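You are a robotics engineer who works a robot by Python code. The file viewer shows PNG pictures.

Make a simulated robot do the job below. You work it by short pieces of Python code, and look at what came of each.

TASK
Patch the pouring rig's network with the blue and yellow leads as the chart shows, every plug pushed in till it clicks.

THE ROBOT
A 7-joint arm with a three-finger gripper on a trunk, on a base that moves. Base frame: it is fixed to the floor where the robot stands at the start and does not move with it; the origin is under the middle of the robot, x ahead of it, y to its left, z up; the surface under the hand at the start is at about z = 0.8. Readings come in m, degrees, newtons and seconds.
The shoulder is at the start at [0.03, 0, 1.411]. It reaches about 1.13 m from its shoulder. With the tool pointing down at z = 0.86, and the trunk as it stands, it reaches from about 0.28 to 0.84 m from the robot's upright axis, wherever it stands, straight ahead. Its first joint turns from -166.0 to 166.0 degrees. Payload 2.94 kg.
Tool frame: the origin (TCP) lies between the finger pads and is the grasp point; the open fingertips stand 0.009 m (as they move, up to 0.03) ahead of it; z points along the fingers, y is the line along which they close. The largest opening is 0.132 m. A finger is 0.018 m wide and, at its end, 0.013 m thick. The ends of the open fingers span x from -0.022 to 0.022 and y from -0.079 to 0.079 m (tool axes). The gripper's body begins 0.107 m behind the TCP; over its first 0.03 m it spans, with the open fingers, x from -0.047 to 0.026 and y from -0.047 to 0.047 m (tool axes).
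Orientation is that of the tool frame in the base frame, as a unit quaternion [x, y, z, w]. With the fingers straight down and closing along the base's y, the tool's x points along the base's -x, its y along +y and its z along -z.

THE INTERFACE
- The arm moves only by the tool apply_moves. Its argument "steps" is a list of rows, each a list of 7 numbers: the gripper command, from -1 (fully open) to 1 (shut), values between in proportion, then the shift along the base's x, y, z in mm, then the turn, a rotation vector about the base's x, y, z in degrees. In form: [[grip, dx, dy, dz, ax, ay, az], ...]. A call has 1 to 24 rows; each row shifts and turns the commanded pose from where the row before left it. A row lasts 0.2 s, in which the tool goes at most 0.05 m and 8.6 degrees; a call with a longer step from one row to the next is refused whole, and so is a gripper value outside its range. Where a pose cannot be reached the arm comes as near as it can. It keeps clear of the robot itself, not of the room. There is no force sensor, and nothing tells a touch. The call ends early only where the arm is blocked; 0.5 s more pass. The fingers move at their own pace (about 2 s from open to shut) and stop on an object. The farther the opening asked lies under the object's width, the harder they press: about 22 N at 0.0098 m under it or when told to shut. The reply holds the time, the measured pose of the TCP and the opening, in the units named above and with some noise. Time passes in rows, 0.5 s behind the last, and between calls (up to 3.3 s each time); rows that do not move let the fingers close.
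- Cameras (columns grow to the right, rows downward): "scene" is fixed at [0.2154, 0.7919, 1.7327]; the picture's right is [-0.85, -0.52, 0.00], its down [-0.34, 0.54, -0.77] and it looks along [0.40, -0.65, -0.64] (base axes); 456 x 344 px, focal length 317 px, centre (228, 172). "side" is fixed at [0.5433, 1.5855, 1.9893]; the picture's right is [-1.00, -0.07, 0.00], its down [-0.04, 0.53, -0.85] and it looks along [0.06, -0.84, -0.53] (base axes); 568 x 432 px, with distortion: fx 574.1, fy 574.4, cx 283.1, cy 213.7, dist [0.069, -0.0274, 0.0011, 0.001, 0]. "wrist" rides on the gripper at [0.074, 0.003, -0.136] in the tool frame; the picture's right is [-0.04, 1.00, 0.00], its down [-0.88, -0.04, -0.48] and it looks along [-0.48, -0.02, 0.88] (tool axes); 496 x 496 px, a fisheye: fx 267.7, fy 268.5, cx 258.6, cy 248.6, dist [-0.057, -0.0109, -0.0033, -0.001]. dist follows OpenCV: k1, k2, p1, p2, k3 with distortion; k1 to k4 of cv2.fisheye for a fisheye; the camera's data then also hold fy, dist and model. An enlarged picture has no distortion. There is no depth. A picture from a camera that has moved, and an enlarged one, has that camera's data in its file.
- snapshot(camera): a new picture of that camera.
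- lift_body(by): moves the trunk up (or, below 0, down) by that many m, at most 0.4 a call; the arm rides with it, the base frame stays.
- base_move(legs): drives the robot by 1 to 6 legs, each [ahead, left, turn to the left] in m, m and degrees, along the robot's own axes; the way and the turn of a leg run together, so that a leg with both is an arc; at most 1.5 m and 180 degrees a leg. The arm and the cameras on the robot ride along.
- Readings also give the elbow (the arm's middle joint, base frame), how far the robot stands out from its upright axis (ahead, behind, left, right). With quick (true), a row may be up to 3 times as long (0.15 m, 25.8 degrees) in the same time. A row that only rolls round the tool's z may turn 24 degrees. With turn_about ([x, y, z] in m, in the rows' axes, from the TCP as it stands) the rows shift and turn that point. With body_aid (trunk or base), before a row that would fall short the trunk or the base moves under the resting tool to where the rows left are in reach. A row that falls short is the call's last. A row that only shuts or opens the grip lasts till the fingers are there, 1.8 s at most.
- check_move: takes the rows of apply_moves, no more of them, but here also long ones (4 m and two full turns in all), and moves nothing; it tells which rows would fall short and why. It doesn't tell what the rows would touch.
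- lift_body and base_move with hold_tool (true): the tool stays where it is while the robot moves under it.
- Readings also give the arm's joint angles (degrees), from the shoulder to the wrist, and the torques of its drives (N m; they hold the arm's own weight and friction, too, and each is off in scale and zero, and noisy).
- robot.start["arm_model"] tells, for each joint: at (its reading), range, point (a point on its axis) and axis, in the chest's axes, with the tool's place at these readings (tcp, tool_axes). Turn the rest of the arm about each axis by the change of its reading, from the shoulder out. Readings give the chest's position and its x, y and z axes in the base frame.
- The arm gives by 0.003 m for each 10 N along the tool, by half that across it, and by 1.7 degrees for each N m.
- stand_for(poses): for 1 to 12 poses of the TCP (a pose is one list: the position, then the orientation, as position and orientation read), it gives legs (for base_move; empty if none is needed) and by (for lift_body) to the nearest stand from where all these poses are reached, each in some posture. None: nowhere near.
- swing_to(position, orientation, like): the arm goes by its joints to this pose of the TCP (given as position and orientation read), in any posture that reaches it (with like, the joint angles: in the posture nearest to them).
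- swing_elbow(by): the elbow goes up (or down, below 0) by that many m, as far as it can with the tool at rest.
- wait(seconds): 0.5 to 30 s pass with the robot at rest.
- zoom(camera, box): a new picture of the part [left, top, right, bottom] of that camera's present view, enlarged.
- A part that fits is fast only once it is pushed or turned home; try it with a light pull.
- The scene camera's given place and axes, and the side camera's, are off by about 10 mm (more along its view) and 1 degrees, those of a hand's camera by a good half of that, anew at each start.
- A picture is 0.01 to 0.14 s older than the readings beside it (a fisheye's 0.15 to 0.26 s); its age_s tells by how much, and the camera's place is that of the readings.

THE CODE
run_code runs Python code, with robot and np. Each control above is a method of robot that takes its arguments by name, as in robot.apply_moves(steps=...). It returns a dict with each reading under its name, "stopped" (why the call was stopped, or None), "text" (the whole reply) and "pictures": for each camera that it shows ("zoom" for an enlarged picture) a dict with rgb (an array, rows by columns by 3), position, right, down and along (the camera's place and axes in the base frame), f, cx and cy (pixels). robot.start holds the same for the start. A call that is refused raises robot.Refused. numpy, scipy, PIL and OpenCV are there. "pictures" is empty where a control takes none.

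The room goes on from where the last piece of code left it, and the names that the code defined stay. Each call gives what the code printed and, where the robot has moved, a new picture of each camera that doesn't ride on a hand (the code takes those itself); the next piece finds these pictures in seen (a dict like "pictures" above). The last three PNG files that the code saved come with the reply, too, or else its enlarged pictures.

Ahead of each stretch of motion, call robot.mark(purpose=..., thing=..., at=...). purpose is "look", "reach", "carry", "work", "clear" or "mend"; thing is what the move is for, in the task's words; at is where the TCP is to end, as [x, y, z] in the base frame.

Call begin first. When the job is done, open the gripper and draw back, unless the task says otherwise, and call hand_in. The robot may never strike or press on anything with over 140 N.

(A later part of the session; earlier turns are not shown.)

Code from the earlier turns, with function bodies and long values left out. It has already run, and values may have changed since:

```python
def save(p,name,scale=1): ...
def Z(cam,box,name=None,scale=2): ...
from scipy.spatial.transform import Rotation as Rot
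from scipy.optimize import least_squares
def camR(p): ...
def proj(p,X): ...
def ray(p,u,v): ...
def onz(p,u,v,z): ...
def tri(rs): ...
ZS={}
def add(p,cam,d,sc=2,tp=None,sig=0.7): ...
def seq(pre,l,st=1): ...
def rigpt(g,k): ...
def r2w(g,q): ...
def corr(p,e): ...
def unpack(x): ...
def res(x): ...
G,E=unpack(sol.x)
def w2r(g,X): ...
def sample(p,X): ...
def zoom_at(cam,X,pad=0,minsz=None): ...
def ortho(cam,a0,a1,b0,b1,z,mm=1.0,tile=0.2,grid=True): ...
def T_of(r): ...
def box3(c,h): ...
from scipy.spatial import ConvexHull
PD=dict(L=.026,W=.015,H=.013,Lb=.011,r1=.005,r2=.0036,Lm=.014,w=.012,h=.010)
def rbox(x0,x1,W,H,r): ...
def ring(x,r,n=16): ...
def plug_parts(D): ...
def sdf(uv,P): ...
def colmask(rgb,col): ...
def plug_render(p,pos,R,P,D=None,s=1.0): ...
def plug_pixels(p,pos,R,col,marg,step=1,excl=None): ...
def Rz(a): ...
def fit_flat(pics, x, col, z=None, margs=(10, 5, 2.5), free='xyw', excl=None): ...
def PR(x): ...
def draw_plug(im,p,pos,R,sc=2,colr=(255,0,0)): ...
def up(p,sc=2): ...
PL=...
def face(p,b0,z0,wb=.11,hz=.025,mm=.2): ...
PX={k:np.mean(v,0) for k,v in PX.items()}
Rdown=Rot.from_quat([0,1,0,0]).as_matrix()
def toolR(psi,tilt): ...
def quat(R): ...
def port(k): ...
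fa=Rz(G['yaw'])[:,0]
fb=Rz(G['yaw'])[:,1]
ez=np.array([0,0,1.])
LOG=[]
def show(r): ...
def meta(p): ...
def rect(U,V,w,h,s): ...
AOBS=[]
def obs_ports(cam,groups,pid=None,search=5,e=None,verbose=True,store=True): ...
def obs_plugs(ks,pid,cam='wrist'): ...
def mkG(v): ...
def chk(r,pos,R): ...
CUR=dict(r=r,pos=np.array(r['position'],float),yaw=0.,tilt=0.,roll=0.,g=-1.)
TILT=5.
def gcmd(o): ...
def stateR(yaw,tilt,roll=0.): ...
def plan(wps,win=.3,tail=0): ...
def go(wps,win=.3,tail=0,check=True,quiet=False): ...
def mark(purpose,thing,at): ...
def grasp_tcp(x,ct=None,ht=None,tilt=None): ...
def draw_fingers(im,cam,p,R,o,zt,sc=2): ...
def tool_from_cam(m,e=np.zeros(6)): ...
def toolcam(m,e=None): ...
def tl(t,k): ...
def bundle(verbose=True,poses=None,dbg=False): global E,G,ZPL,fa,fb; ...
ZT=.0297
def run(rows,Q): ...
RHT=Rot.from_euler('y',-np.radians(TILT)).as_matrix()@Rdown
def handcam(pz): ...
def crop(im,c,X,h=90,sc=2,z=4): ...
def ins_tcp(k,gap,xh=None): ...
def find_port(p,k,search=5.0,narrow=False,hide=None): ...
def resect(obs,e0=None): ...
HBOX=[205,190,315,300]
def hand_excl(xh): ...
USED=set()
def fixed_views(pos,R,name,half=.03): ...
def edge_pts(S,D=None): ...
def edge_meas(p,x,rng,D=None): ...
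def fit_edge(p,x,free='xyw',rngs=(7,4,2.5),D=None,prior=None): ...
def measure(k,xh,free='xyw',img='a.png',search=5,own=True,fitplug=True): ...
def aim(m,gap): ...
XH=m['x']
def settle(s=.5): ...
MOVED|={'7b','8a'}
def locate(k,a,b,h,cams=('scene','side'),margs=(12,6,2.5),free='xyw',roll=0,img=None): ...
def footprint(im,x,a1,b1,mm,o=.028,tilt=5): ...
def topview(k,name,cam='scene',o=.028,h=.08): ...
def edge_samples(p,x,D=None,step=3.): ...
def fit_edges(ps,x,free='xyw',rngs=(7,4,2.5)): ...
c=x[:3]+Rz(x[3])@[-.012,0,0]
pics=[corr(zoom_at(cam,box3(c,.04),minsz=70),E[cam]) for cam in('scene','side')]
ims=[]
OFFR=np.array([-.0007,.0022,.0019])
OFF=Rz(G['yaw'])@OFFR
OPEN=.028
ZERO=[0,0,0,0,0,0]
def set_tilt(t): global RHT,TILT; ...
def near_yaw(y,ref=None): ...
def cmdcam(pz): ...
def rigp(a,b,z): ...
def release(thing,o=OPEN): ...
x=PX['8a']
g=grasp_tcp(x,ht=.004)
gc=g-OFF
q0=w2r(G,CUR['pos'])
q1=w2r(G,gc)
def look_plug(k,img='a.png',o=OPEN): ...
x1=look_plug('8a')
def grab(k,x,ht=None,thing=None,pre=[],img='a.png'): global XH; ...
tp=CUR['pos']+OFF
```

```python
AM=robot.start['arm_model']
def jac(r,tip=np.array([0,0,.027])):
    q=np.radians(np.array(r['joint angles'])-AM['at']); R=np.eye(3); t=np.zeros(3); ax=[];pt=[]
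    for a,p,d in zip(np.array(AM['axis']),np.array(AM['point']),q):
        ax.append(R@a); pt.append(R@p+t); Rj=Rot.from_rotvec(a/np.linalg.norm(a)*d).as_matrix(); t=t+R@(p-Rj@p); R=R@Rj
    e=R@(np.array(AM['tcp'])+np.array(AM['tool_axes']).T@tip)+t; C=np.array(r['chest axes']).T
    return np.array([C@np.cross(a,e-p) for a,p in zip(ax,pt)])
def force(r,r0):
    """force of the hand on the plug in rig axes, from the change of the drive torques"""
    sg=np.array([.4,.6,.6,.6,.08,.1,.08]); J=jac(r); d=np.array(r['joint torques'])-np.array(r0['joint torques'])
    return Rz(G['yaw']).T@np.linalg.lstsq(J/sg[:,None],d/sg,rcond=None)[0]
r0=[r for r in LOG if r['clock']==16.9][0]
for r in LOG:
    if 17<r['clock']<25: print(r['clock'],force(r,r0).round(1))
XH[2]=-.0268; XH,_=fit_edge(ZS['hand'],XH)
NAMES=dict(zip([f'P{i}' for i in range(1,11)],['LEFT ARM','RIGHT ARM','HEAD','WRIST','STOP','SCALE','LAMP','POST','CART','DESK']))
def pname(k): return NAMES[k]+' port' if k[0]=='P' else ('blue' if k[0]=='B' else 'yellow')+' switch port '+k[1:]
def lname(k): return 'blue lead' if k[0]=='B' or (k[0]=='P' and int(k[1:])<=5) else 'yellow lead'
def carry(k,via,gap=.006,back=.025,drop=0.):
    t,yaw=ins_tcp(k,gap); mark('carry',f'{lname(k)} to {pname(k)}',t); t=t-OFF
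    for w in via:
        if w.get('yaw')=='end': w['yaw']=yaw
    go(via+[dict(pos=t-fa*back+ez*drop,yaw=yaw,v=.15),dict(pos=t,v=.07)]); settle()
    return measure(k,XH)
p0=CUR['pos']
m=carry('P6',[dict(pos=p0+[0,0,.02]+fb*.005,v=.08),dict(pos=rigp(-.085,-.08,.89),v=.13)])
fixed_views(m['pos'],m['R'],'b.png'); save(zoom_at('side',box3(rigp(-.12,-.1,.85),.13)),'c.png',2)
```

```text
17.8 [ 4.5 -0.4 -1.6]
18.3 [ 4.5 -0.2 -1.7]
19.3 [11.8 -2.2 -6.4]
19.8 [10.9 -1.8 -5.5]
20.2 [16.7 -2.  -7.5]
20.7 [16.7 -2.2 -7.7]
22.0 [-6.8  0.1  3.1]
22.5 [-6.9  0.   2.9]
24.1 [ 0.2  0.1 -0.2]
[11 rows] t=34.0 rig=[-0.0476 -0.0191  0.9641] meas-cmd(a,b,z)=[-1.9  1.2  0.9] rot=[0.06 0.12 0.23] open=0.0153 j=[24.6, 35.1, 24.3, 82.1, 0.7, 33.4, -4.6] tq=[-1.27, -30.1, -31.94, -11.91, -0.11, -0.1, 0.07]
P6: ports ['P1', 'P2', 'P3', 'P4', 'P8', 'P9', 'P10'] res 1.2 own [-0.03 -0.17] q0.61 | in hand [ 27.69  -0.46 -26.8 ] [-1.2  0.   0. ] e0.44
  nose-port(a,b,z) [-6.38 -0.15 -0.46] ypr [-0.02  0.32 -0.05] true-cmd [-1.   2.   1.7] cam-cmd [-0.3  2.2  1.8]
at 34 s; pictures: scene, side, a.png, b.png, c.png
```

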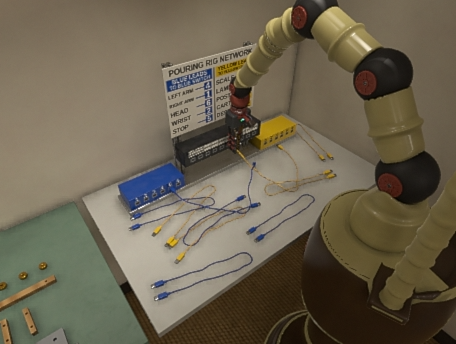

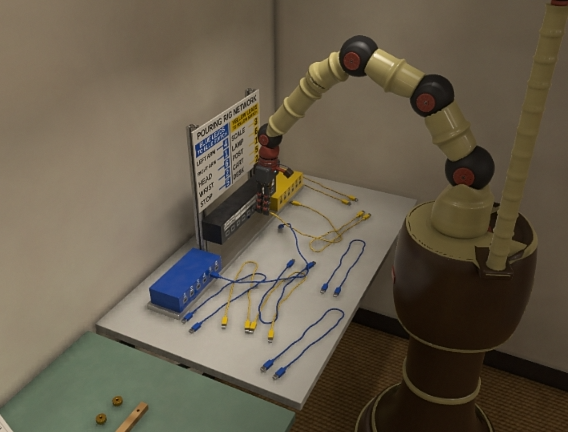

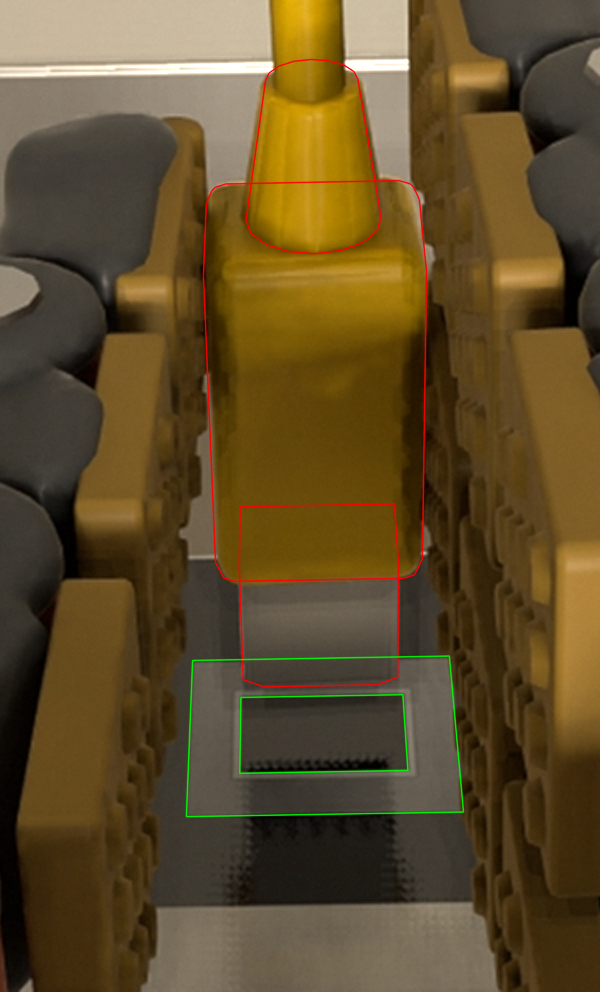

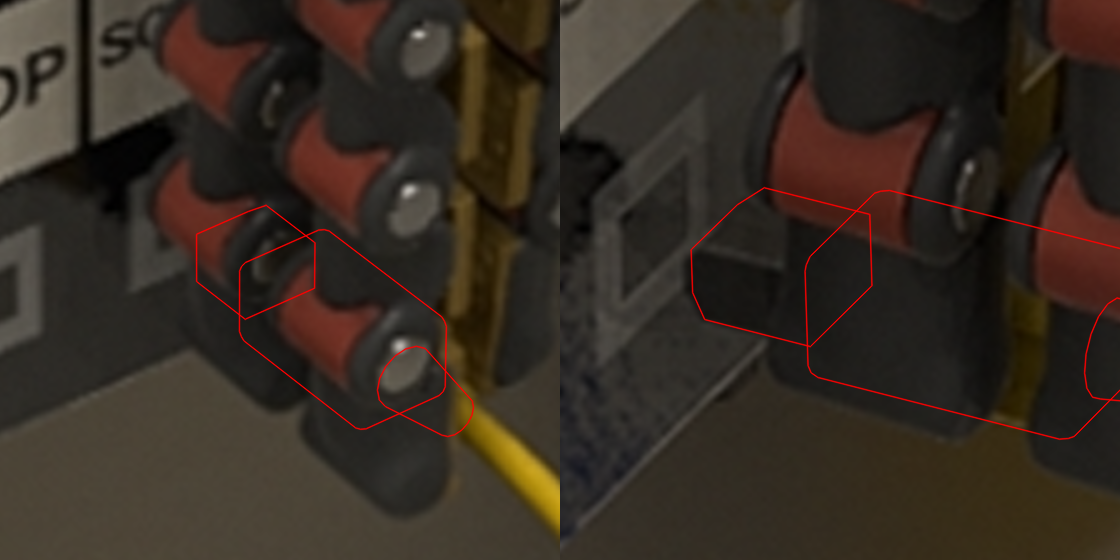

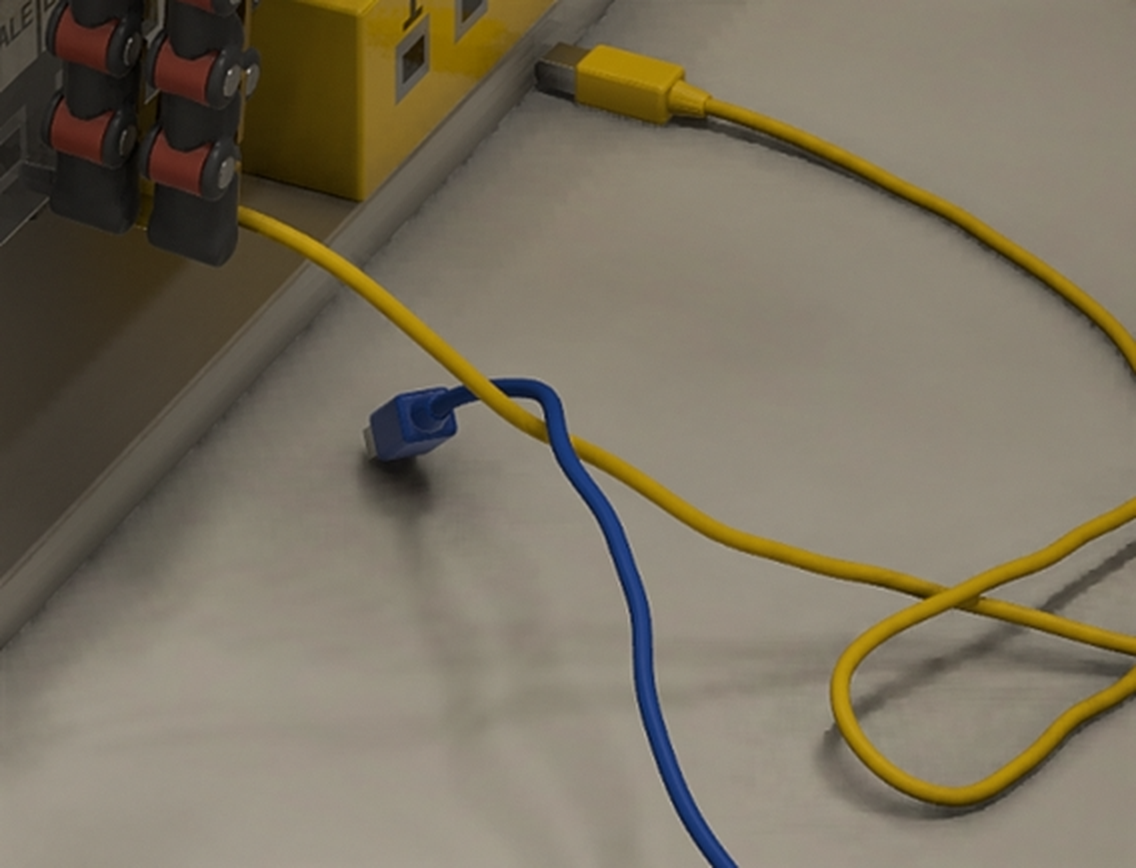

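```python
save(ortho('scene',-.5,.1,-.6,.6,0.805),'a.png'); save(zoom_at('scene',box3(rigp(-.17,-.17,.83),.2)),'b.png',2.4); Z('wrist',[60,0,400,260],'c.png')
```

```text
at 34 s; pictures: a.png, b.png, c.png
```

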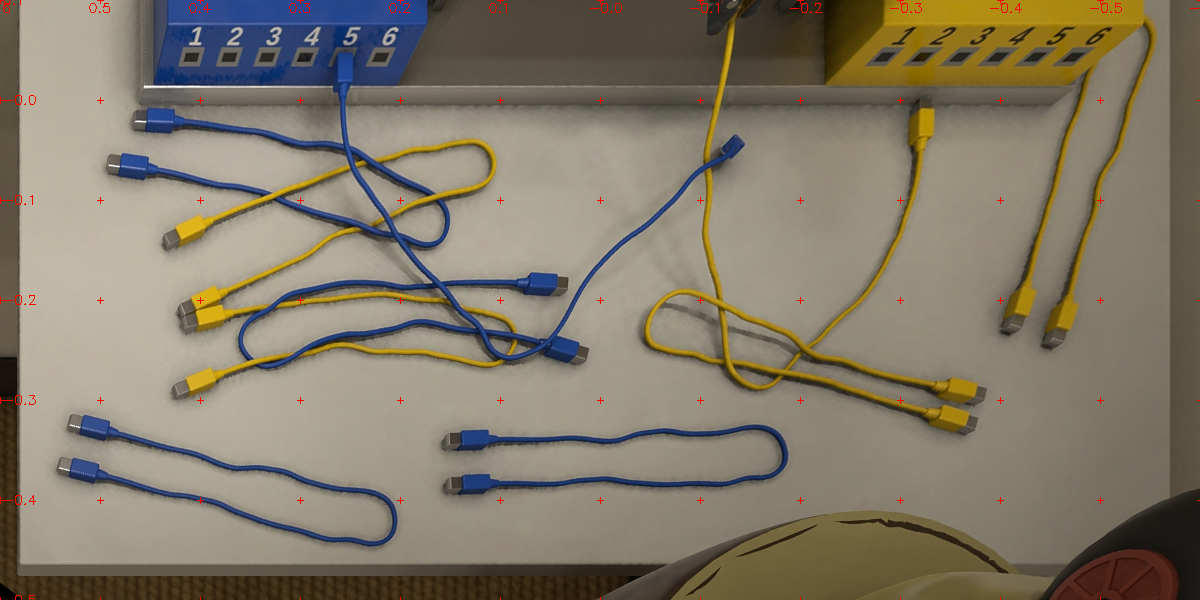

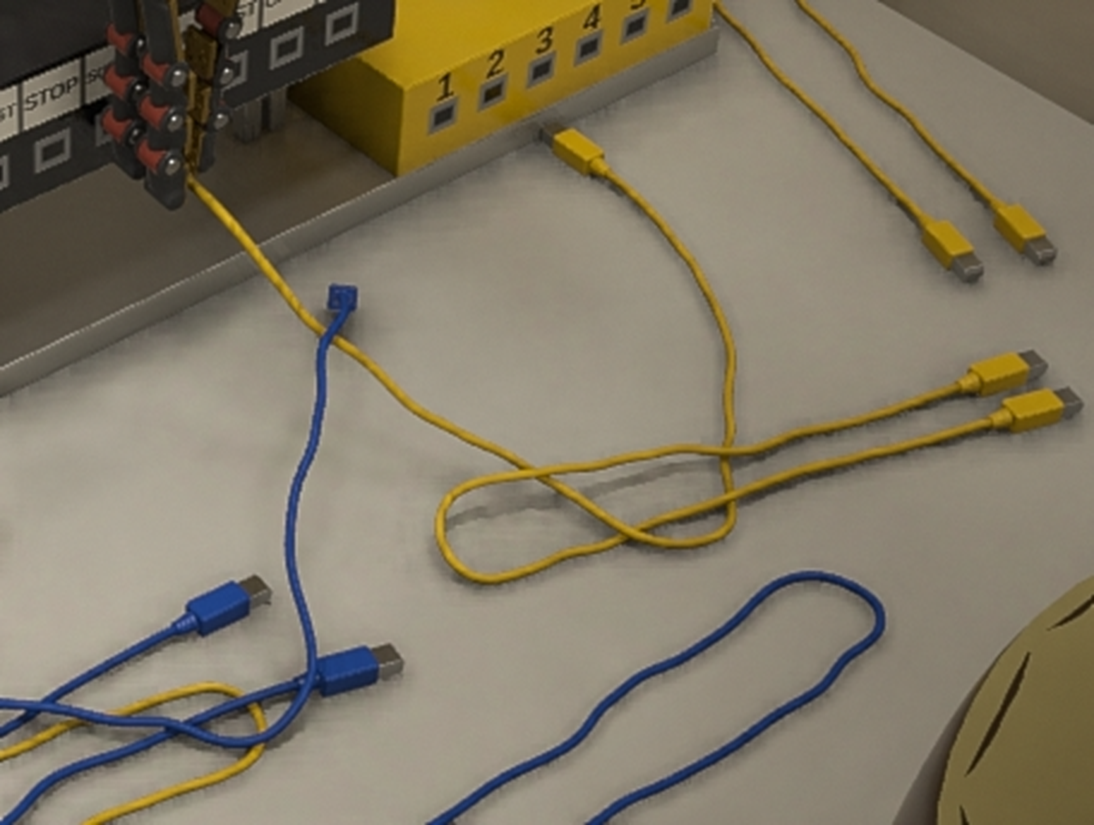

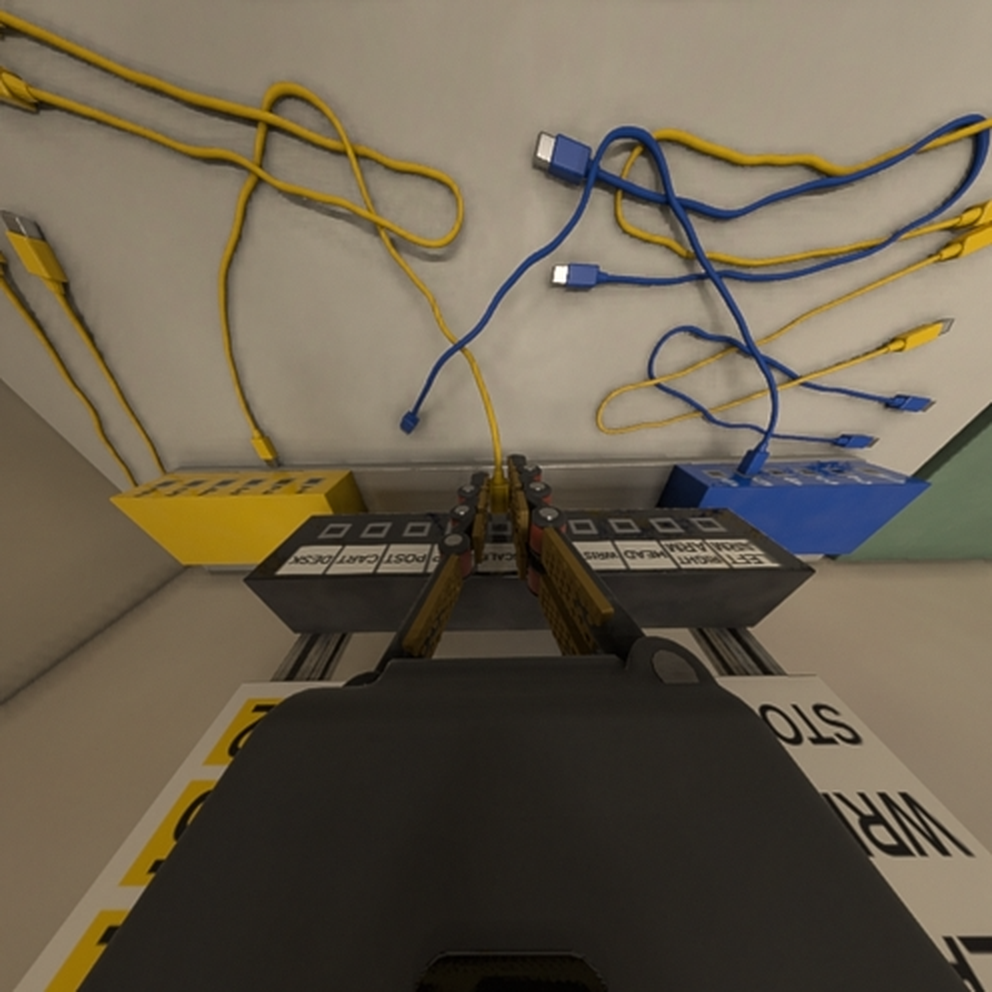

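```python
DONE={}
def insert(k,m,over=5.,img='a.png',dz=0.,db=0.):
    r0=CUR['r']; t,yaw=aim(m,0); t=t+ez*dz*1e-3+fb*db*1e-3; what=f'{lname(k)} into {pname(k)}'; gap=-m['dn'][0]*1e-3
    mark('work',what,t+OFF+fa*PD['Lm'])
    r=go([dict(pos=t-fa*min(gap,.002),yaw=yaw,v=.02),dict(pos=t+fa*.0055,v=.02)],win=.1,quiet=True); F=force(r,r0); print('entering',F.round(1))
    if F[0]>9: settle(); print('HIGH FORCE',force(CUR['r'],r0).round(1)); return measure(k,m['x'],own=False)
    r=go([dict(pos=t+fa*(PD['Lm']+over*1e-3),v=.022)],win=.1,quiet=True); F1=force(r,r0); print('home',F1.round(1))
    return pulltest(k,m,t,r0,img)
def pulltest(k,m,t,r0,img='a.png'):
    mark('work',f'{lname(k)} in {pname(k)}: light pull',t+OFF+fa*(PD['Lm']-.0028))
    r=go([dict(pos=t+fa*(PD['Lm']-.0028),v=.025)],win=.1,quiet=True); settle(); F2=force(CUR['r'],r0); print('pull',F2.round(1))
    m2=measure(k,m['x'],own=False,img=img); ok=m2['dn'][0]>11.9 and F2[0]<-5.2
    print('HOLDS' if ok else 'CHECK'); m2['ok']=ok; m2['t']=t; m2['r0']=r0
    if ok: USED.add(k); DONE[k]=(m2['dn'][0],F2[0])
    return m2
AOBS.extend(m['obs'])
m2=insert('P6',m)
save(zoom_at('side',box3(rigp(-.1,-.1,.83),.06)),'b.png',2);save(zoom_at('scene',box3(rigp(-.1,-.1,.83),.06)),'c.png',2)
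```

```text
entering [4.3 0.1 1.1]
home [12.3 -0.3 -0.5]
pull [-4.9 -1.4  5.3]
P6: ports ['P1', 'P2', 'P3', 'P4', 'P8', 'P9', 'P10'] res 0.8 own [0. 0.] q9.00 | in hand [ 28.17  -0.18 -26.8 ] [-0.2  0.   0. ] e0.42
  nose-port(a,b,z) [12.97  0.64 -0.86] ypr [1.02 0.21 0.03] true-cmd [1.5 2.1 0.7] cam-cmd [2.9 2.3 1. ]
CHECK
at 38 s; pictures: scene, side, a.png, b.png, c.png
```

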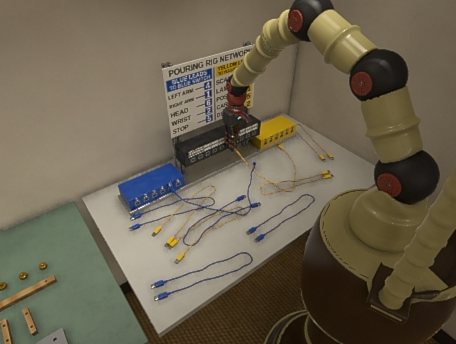

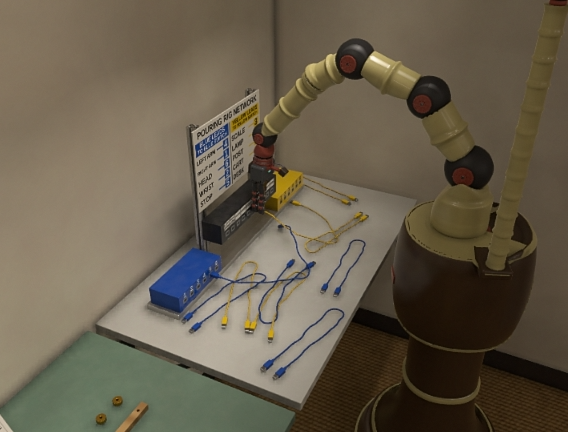

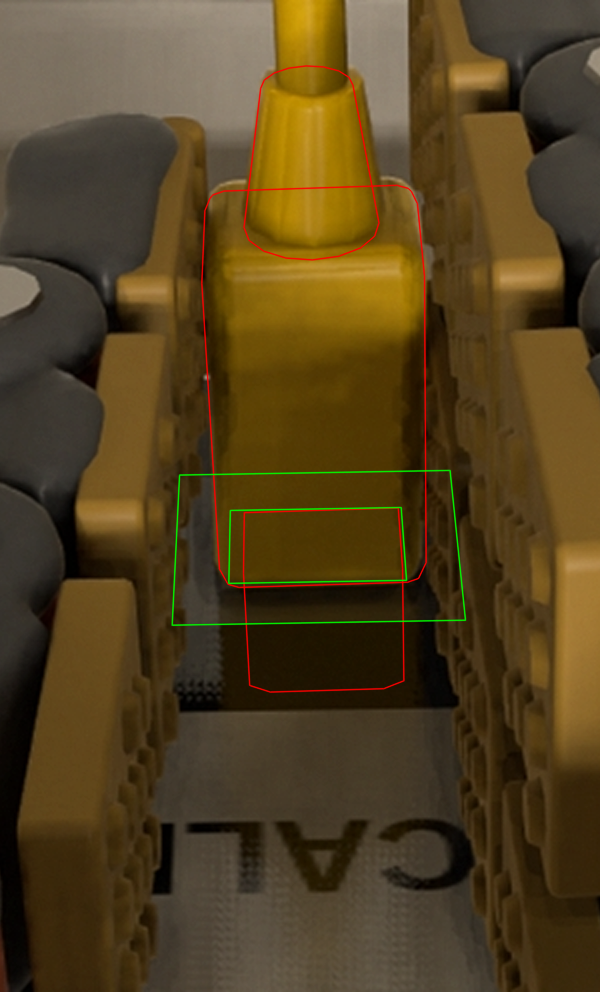

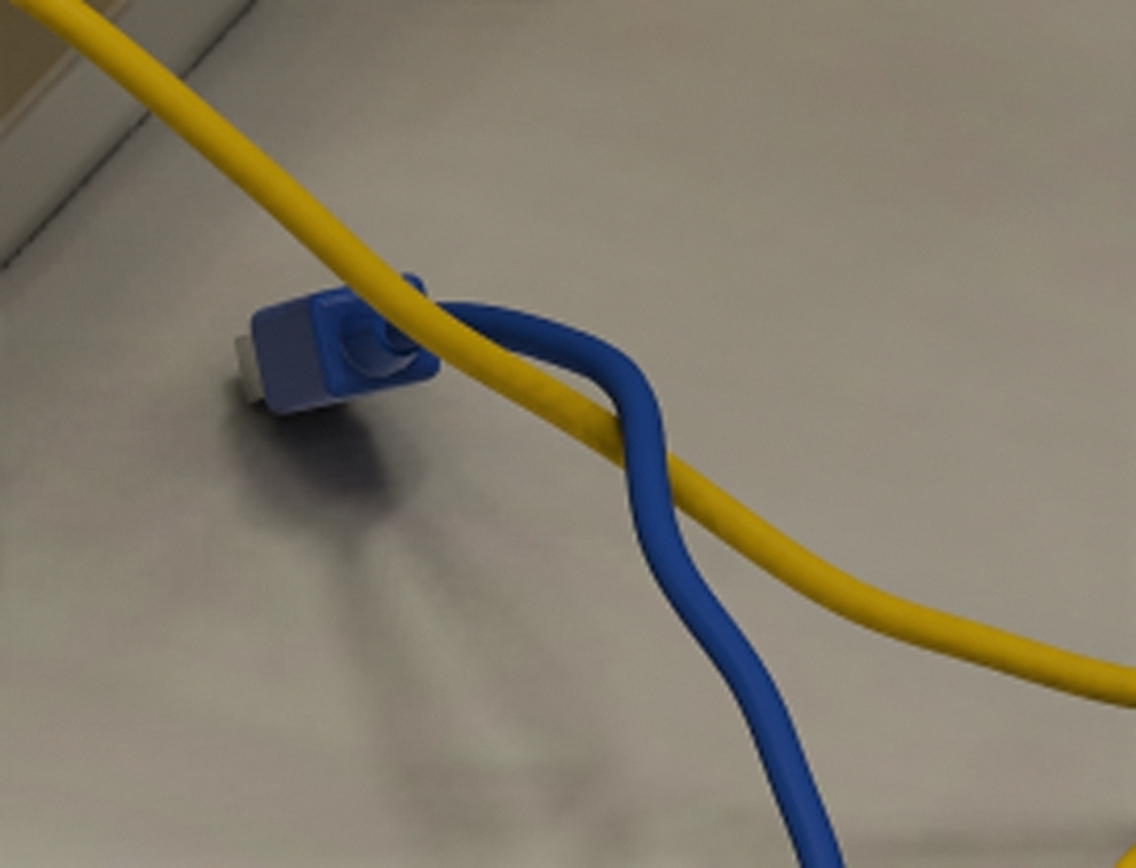

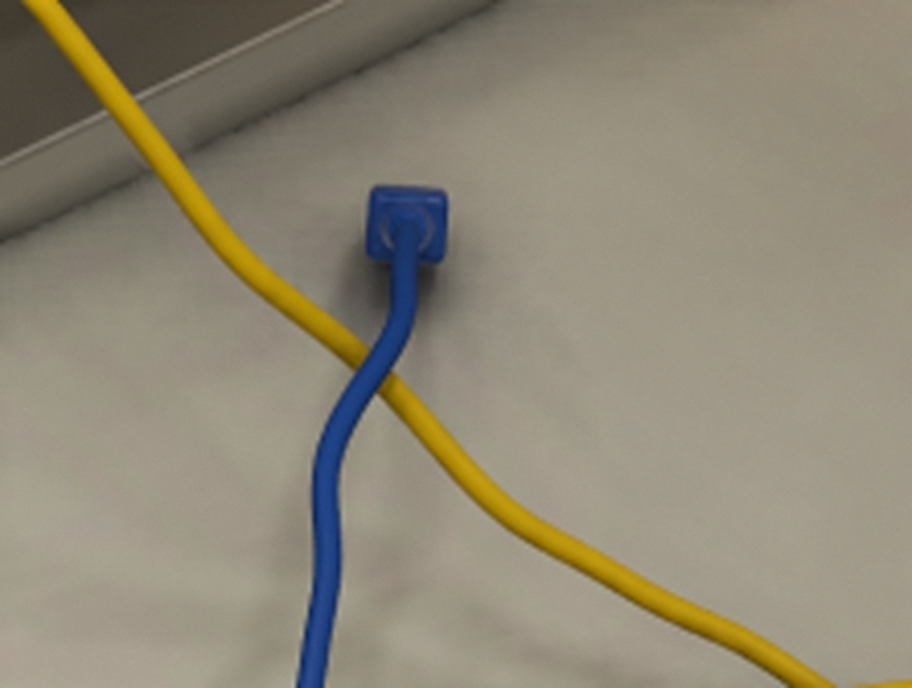

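```python
USED.add('P6'); DONE['P6']=(12.9,-4.9)
sc=corr(zoom_at('scene',box3(rigp(-.1,-.1,.83),.06)),E['scene']); si=corr(zoom_at('side',box3(rigp(-.1,-.1,.83),.06)),E['side'])
Xr,e=tri([ray(sc,406/2,222/2),ray(si,375/2,340/2)]); print('boot base',w2r(G,Xr),e)
Xc,e=tri([ray(sc,378/2,375/2),ray(si,642/2,440/2)]); print('crossing',w2r(G,Xc),e)
pw=corr(zoom_at('wrist',box3(Xr,.04),minsz=60),E['wrist']+m2['e'])
pics=[corr(zoom_at(cam,box3(Xr,.035),minsz=70),E[cam]) for cam in('scene','side')]+[pw]
best=[]
for roll in (-20,0,20,90):
    x=np.r_[0,0,0,G['yaw']+np.radians(-37),np.radians(40),np.radians(roll)]; x[:3]=Xr+PR(x)[1][:,0]*.029
    x,e=fit_flat(pics,x,'b',margs=(6,2.5),free='xyzwpr'); x2,e2=fit_edges(pics,x,'xyzwpr',rngs=(4,2.5)); best.append((e,x2)); print(w2r(G,x[:3]),np.degrees(x[3:]-[G['yaw'],0,0]),e,'|',w2r(G,x2[:3]),np.degrees(x2[3:]-[G['yaw'],0,0]),e2)
x=min(best,key=lambda t:t[0])[1]
save(np.hstack([crop(draw_plug(up(p,4),p,*PR(x),sc=4),p,Xr,h=200,sc=4,z=1) for p in pics]),'a.png')
```

```text
boot base [-0.0635 -0.1182  0.8236] [np.float64(0.0006545553210803412), np.float64(0.0006545553210803048)]
crossing [-0.1308 -0.0507  0.8674] [np.float64(0.00018140626173866587), np.float64(0.00018140626173857887)]
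[-0.0489 -0.1332  0.8076] [-45.1013  36.214   -6.3212] 0.26288122427597854 | [-0.0484 -0.1326  0.8082] [-43.637   35.6613  -2.1566] 0.7571295600371036
[-0.0489 -0.1332  0.8076] [-45.1245  36.2645  -6.5215] 0.26225368502997987 | [-0.0484 -0.1326  0.8082] [-43.6348  35.6545  -2.1617] 0.7570931287771383
[-0.0489 -0.1332  0.8076] [-45.102   36.2131  -6.3189] 0.26261446490577994 | [-0.0484 -0.1326  0.8082] [-43.6371  35.6615  -2.1563] 0.7571305552169693
[-0.0495 -0.1326  0.8071] [-44.2394  37.2555  89.3771] 0.31498945771629616 | [-0.0497 -0.1326  0.8071] [-43.729   36.8925  90.2964] 0.4335004759048054
at 38 s; pictures: a.png
```

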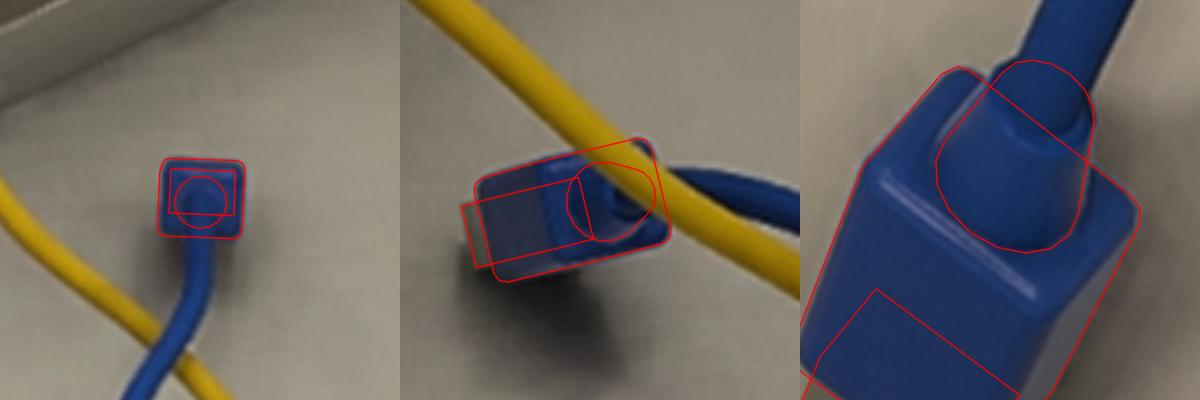

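```python
X7=x.copy()
def grasp_pitched(x,tilt,uc=-.0215,zt=.0048):
    R=stateR(x[3],tilt); tip=x[:3]+Rz(x[3])@[uc,0,zt]; return tip-R[:,2]*.0282
release('yellow lead')
g=grasp_pitched(X7,3); mark('reach','blue lead',g); gc=g-OFF; q0=w2r(G,CUR['pos']); q1=w2r(G,gc); print(q1)
r=go([dict(pos=rigp(q0[0]-.004,q0[1],q0[2]+.025),v=.1),dict(pos=rigp(q1[0]-.008,q1[1]+.01,.985),yaw=X7[3]+.2,v=.16),dict(pos=gc+[0,0,.04],yaw=X7[3],tilt=3,v=.15)]); settle()
c=X7[:3]-PR(X7)[1][:,0]*.015; pw=cmdcam(zoom_at('wrist',box3(c,.04),minsz=90)); si=corr(zoom_at('side',box3(c,.035),minsz=70),E['side'])
x,e=fit_edges([pw],X7,'xywr',rngs=(12,7,4,2.5)); print(w2r(G,x[:3]),np.degrees(x[3:]-[G['yaw'],0,0]),e)
x2,e=fit_edges([pw],x,'xyzwpr',rngs=(4,2.5)); print(w2r(G,x2[:3]),np.degrees(x2[3:]-[G['yaw'],0,0]),e)
im=draw_plug(np.clip(up(pw)*1.3,0,255).astype(np.uint8),pw,*PR(x)); save(draw_fingers(im,pw,grasp_pitched(x,3),stateR(x[3],3),OPEN,ZT),'a.png')
save(zoom_at('side',box3(rigp(-.08,-.08,.9),.13)),'b.png',2)
```

```text
released 0.0279 38.9 [-0.2, -30.66, -31.54, -12.3, 0.02, -0.08, -0.03]
[-0.0643 -0.1189  0.8393]
[11 rows] t=41.4 rig=[-0.0663 -0.1163  0.8797] meas-cmd(a,b,z)=[-2.   2.6  0.4] rot=[0.08 0.34 0.03] open=0.0279 j=[32.6, 43.2, 26.5, 77.0, -2.9, 31.0, 35.1] tq=[-1.23, -31.43, -31.04, -10.57, -0.04, 0.16, -0.11]
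[-0.0474 -0.1328  0.8082] [-43.5831  35.6545  -0.9289] 0.46929728227104345
[-0.0444 -0.1357  0.801 ] [-43.0119  32.5518   0.3164] 0.8935747051847464
at 42 s; pictures: scene, side, a.png, b.png
```

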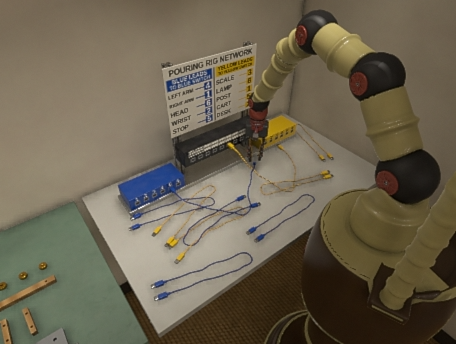

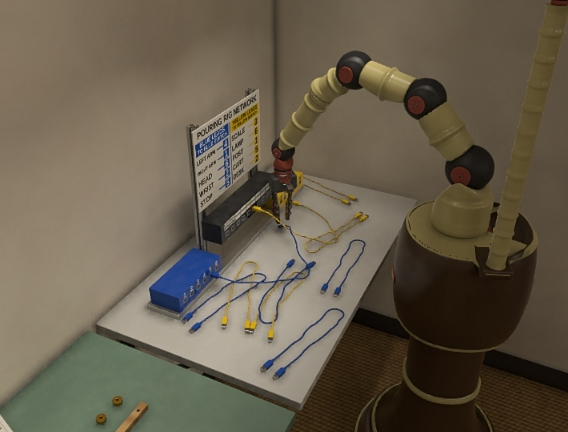

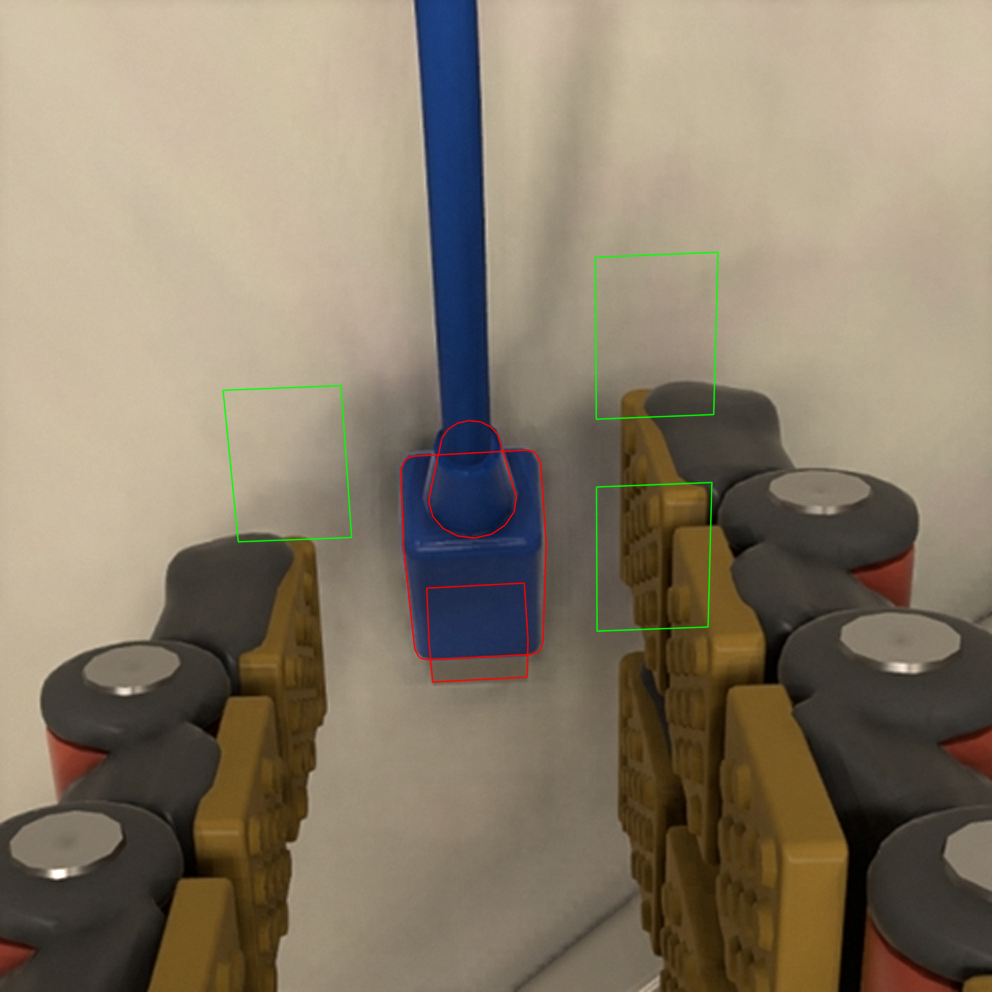

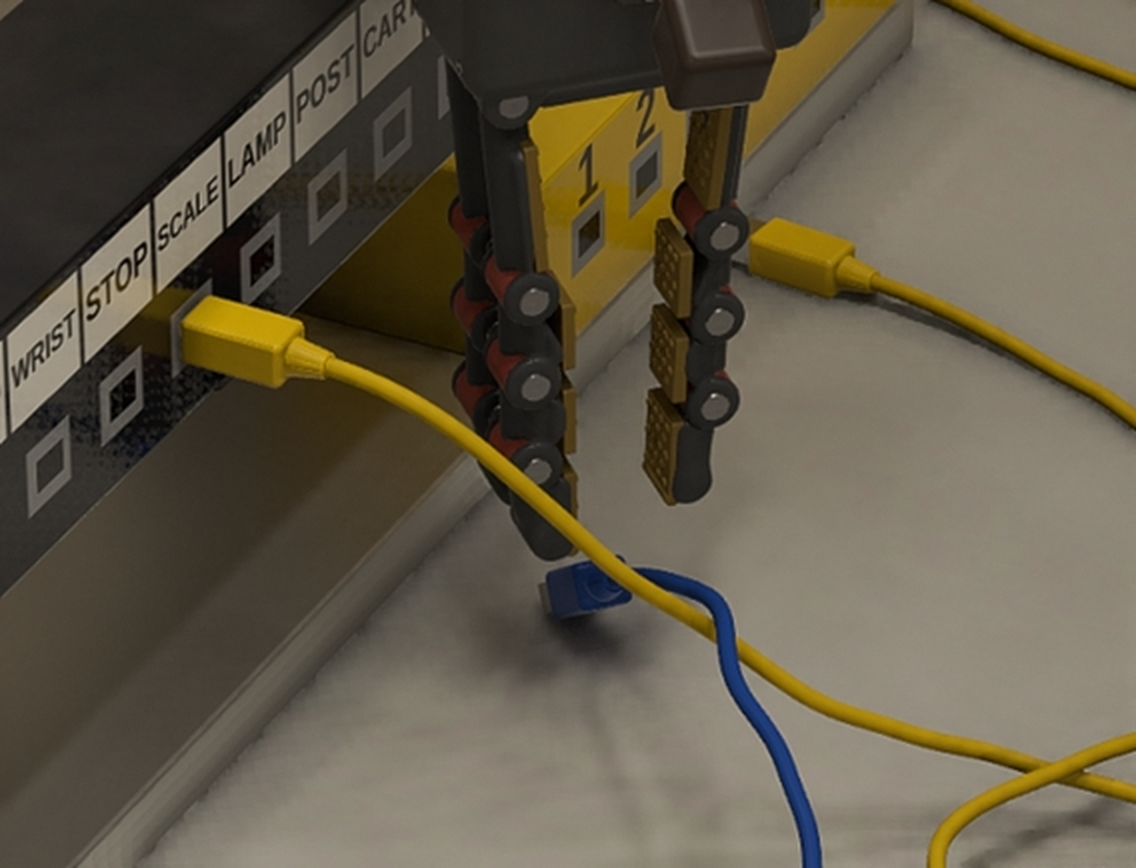

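```python
allp=[pw,si]+pics
x2,e=fit_edges(allp,x,'xyzwpr',rngs=(5,4,2.5)); print(w2r(G,x2[:3]),np.degrees(x2[3:]-[G['yaw'],0,0]),e)
# joint fit of pose, size and small per-picture shifts
dn=['L','W','H','Lb','r1','r2','w','h','Lm']; D=dict(PD); xx=x2.copy()
for it in range(3):
    dat=[(p,)+edge_meas(p,xx,3.5,D) for p in allp]
    def f(y):
        D2=dict(D); D2.update({k:D[k]+y[i]*1e-3 for i,k in enumerate(dn)}); x_=xx+y[9:15]*[1e-3,1e-3,1e-3,.02,.02,.02]; pos,R=PR(x_); r=[]
        for j,(p,S,Q,N,U,w) in enumerate(dat):
            ppm=p['f']/np.linalg.norm(pos-p['position'])/1e3
            r.append(w*((proj(p,pos+edge_pts(S,D2)@R.T)+y[15+2*j:17+2*j]*ppm-U)*N).sum(1))
        return np.r_[np.concatenate(r),[(D2[k]-PD[k])*1e3*1.0 for k in dn],y[15:]*3]
    s=least_squares(f,np.zeros(15+2*len(allp)),loss='cauchy',f_scale=.7); D.update({k:D[k]+s.x[i]*1e-3 for i,k in enumerate(dn)}); xx=xx+s.x[9:15]*[1e-3,1e-3,1e-3,.02,.02,.02]
print({k:round(float(v)*1e3,2) for k,v in D.items()},w2r(G,xx[:3]),np.degrees(xx[3:]-[G['yaw'],0,0]),s.x[15:].round(2))
```

```text
[-0.0483 -0.1327  0.8082] [-43.6231  35.5185  -1.989 ] 0.5635532046754779
{'L': 28.01, 'W': 14.42, 'H': 12.42, 'Lb': 10.68, 'r1': 5.05, 'r2': 3.17, 'Lm': 13.1, 'w': 11.71, 'h': 8.03} [-0.0483 -0.1326  0.8081] [-43.0129  36.0489   0.8797] [ 0.53  0.72  0.12 -0.06  0.04  0.01 -0.03  0.05  0.01 -0.01]
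at 42 s; pictures: none, as the robot has not moved
```

```python
PDF=dict(PD); PDG=dict(D); X7=xx.copy(); X7[5]=0
PD.update(PDG)
xw,e=fit_edges([pw],X7,'xyw',rngs=(7,4,2.5)); print((xw-X7)[:3]*1e3,np.degrees(xw[3]-X7[3]),e)
g=grasp_pitched(xw,3); mark('reach','blue lead',g); gc=g-OFF
rows,Q=plan([dict(pos=gc+[0,0,.01],yaw=xw[3],v=.09),dict(pos=gc,v=.045)]); r=run(rows+[[1.]+ZERO],Q)
set_tilt(3+np.degrees(xw[4]))
RHw=stateR(CUR['yaw'],CUR['tilt'])@RHT.T; xh=np.r_[RHw.T@(xw[:3]-g),0,0,0]
hc=handcam(robot.zoom(camera='wrist',box=HBOX)['pictures']['zoom']); x1,e=fit_edge(hc,xh,'yzw',rngs=(12,7,4,2.5)); x2,e2=fit_edge(hc,x1,'yzwp',rngs=(4,2.5)); x3,e3=fit_edge(hc,x2,'xyzwpr',rngs=(3,2.5))
for q,ee in((xh,0),(x1,e),(x2,e2),(x3,e3)): print((q[:3]*1e3).round(2),np.degrees(q[3:]).round(1),round(ee,2))
save(draw_plug(np.clip(up(hc)*1.5,0,255).astype(np.uint8),hc,*PR(x2))[:,200:800],'a.png'); ZS['hand']=hc
fixed_views(g+RHw@x2[:3],RHw@PR(x2)[1],'b.png')
```

```text
[ 0.788  -0.7423  0.    ] -0.15013656231098071 0.9284314904186486
[6 rows] t=44.1 rig=[-0.0643 -0.1176  0.8388] meas-cmd=[-0.9  1.9 -0.4] open=0.0151 tq=[-0.17, -30.94, -30.92, -10.52, 0.01, 0.28, 0.0] stop=None
[ 37.97   0.   -13.13] [0. 0. 0.] 0
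[ 37.97   0.06 -12.66] [0.5 0.  0. ] 0.63
[ 37.97   0.06 -12.66] [ 0.5 -0.   0. ] 0.63
[ 35.82   0.06 -11.92] [ 0.4  0.5 -0.6] 0.67
at 44 s; pictures: scene, side, a.png, b.png
```

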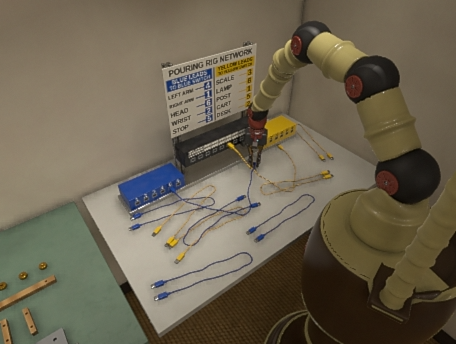

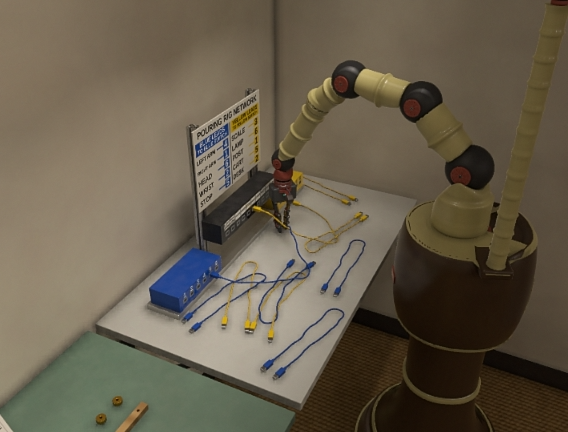

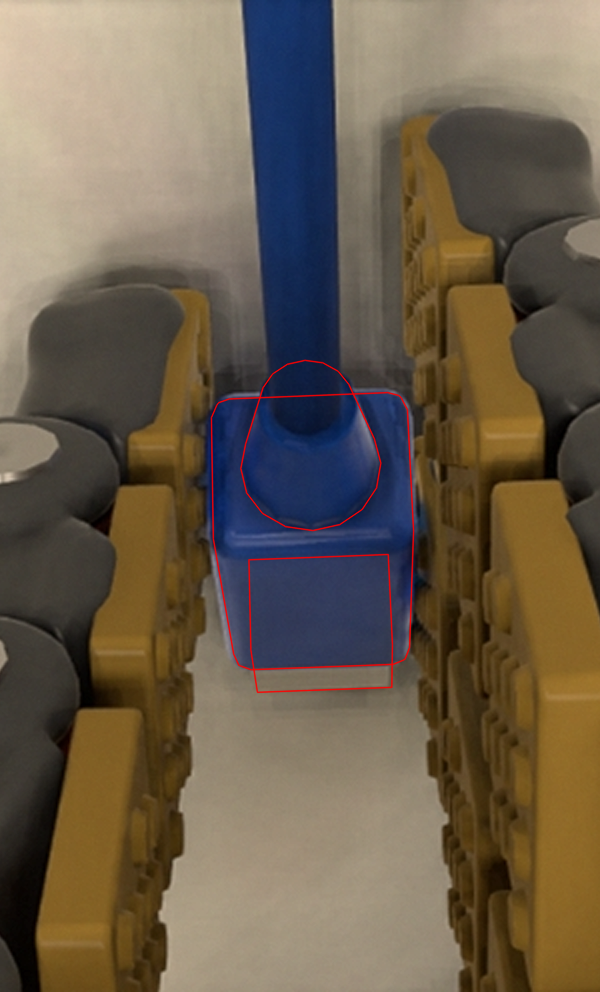

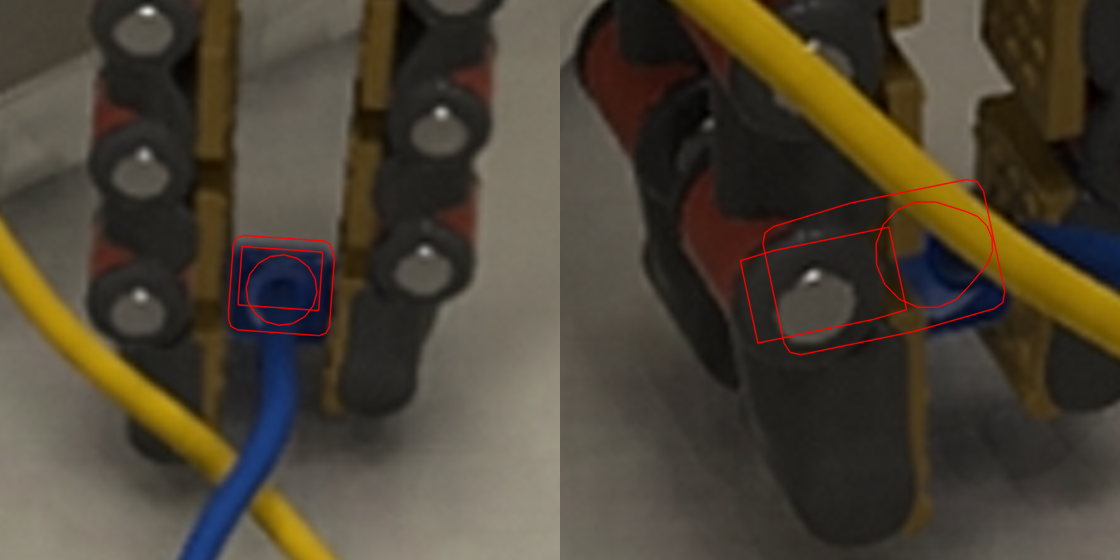

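```python
XH=x1.copy(); p0=CUR['pos']; q0=w2r(G,p0)
def carry(k,via,gap=.006,back=.025,drop=0.,free='xyw'):
    t,yaw=ins_tcp(k,gap); mark('carry',f'{lname(k)} to {pname(k)}',t); t=t-OFF
    for w in via:
        if isinstance(w.get('yaw'),str): w['yaw']=yaw
    go(via+[dict(pos=t-fa*back+ez*drop,yaw=yaw,tilt=TILT,v=.15),dict(pos=t,v=.07)]); settle()
    return measure(k,XH,free=free)
m=carry('P5',[dict(pos=rigp(q0[0]-.008,q0[1],.89),v=.12),dict(pos=rigp(-.10,-.09,1.0),yaw=CUR['yaw']+.35,tilt=15,v=.16),dict(pos=rigp(-.125,.035,1.01),yaw='end',tilt=34,v=.16)],back=.03,gap=.007,free='yzw')
fixed_views(m['pos'],m['R'],'b.png'); save(ortho('scene',-.5,.1,-.6,.6,0.805),'c.png')
```

```text
Traceback (most recent call last):
  File "code46", line 9, in <module>
    m=carry('P5',[dict(pos=rigp(q0[0]-.008,q0[1],.89),v=.12),dict(pos=rigp(-.10,-.09,1.0),yaw=CUR['yaw']+.35,tilt=15,v=.16),dict(pos=rigp(-.125,.035,1.01),yaw='end',tilt=34,v=.16)],back=.03,gap=.007,free='yzw')
  File "code46", line 7, in carry
    go(via+[dict(pos=t-fa*back+ez*drop,yaw=yaw,tilt=TILT,v=.15),dict(pos=t,v=.07)]); settle()
    ~~^^^^^^^^^^^^^^^^^^^^^^^^^^^^^^^^^^^^^^^^^^^^^^^^^^^^^^^^^^^^^^^^^^^^^^^^^^^^^
  File "code16", line 32, in go
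    if 'every row is in reach' not in t: raise RuntimeError(t)
                                         ^^^^^^^^^^^^^^^^^^^^^
RuntimeError: would fall short: row 13 (row 13: joint 3 at its end (1 is at the shoulder); short by 0.021 m and 1.0 degrees; another posture of the arm reaches the last pose; with body_aid the robot looks for a place from which the rows are in reach)
at 44 s; pictures: scene, side
```

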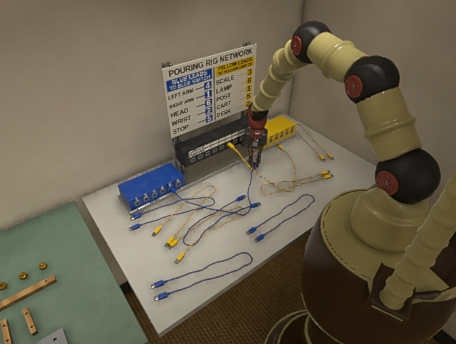

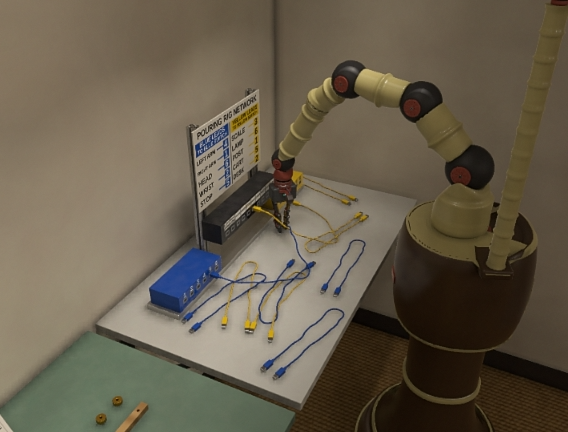

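```python
def tryp(wps):
    rows,Q=plan(wps); return len(rows),robot.check_move(steps=rows[:24])['text']
t,yaw=ins_tcp('P5',.007); t=t-OFF; print(w2r(G,t),TILT)
def endp(back=.03): return [dict(pos=t-fa*back,yaw=yaw,tilt=TILT,v=.15),dict(pos=t,v=.07),dict(pos=t+fa*.026)]
w0=dict(pos=rigp(q0[0]-.008,q0[1],.89),v=.12)
for bb in (0.0,.018,.035):
  for aa in (-.09,-.12):
    print(bb,aa,tryp([w0,dict(pos=rigp(-.09,-.08,1.0),yaw=CUR['yaw']+.35,tilt=5,v=.16),dict(pos=rigp(aa,bb,1.005),yaw=yaw,tilt=12,v=.16),dict(pos=rigp(aa,.018,.975),tilt=TILT)]+endp()))
print(CUR['r']['joint angles'])
```

```text
[-0.0574  0.0161  0.9491] 39.048914264415856
0.0 -0.09 (18, 'every row is in reach')
0.0 -0.12 (18, 'every row is in reach')
0.018 -0.09 (18, 'every row is in reach')
0.018 -0.12 (19, 'every row is in reach')
0.035 -0.09 (18, 'every row is in reach')
0.035 -0.12 (19, 'every row is in reach')
[32.5, 47.1, 27.3, 74.7, -3.5, 28.2, 35.3]
at 44 s; pictures: scene, side
```

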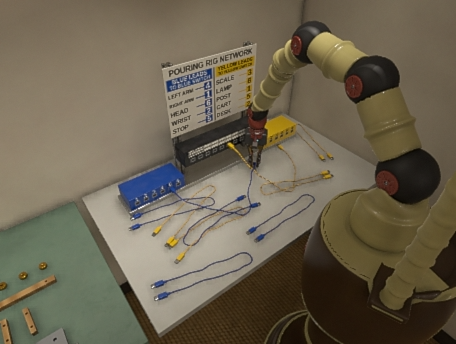

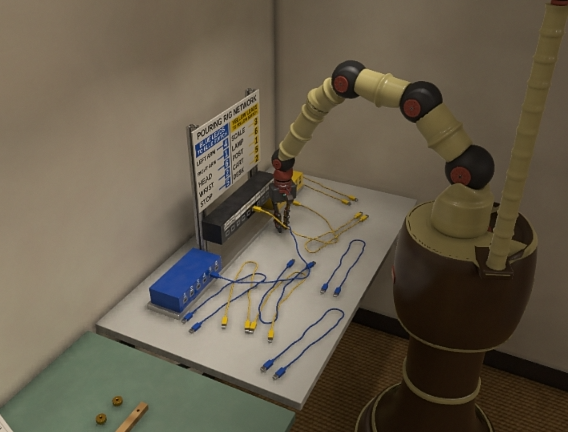

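```python
m=carry('P5',[w0,dict(pos=rigp(-.09,-.08,1.0),yaw=CUR['yaw']+.35,tilt=5,v=.16),dict(pos=rigp(-.11,.03,1.005),yaw='end',tilt=12,v=.16),dict(pos=rigp(-.11,.018,.968),tilt=TILT)],back=.025,gap=.007,free='yzw')
fixed_views(m['pos'],m['R'],'b.png'); save(ortho('scene',-.5,.1,-.6,.6,0.805),'c.png')
```

```text
[18 rows] t=49.6 rig=[-0.059   0.0185  0.9513] meas-cmd(a,b,z)=[-1.6  2.4  2.2] rot=[-0.12  0.13  0.23] open=0.0151 j=[21.1, 7.7, 66.4, 79.7, 2.5, -13.2, -1.7] tq=[-0.33, -22.28, -31.56, -10.85, 0.15, -1.69, -0.05]
P5: ports ['P1', 'P2', 'P3', 'P7', 'P8', 'P9', 'P10', 'P5'] res 1.2 own [-0.03 -0.1 ] q0.17 | in hand [ 37.97  -0.33 -12.63] [-0.1  0.   0. ] e0.55
  nose-port(a,b,z) [-8.32 -0.57 -0.3 ] ypr [-0.45  0.15 -0.2 ] true-cmd [-2.   2.1  1.7] cam-cmd [-0.8  2.2  1.7]
at 50 s; pictures: scene, side, a.png, b.png, c.png
```

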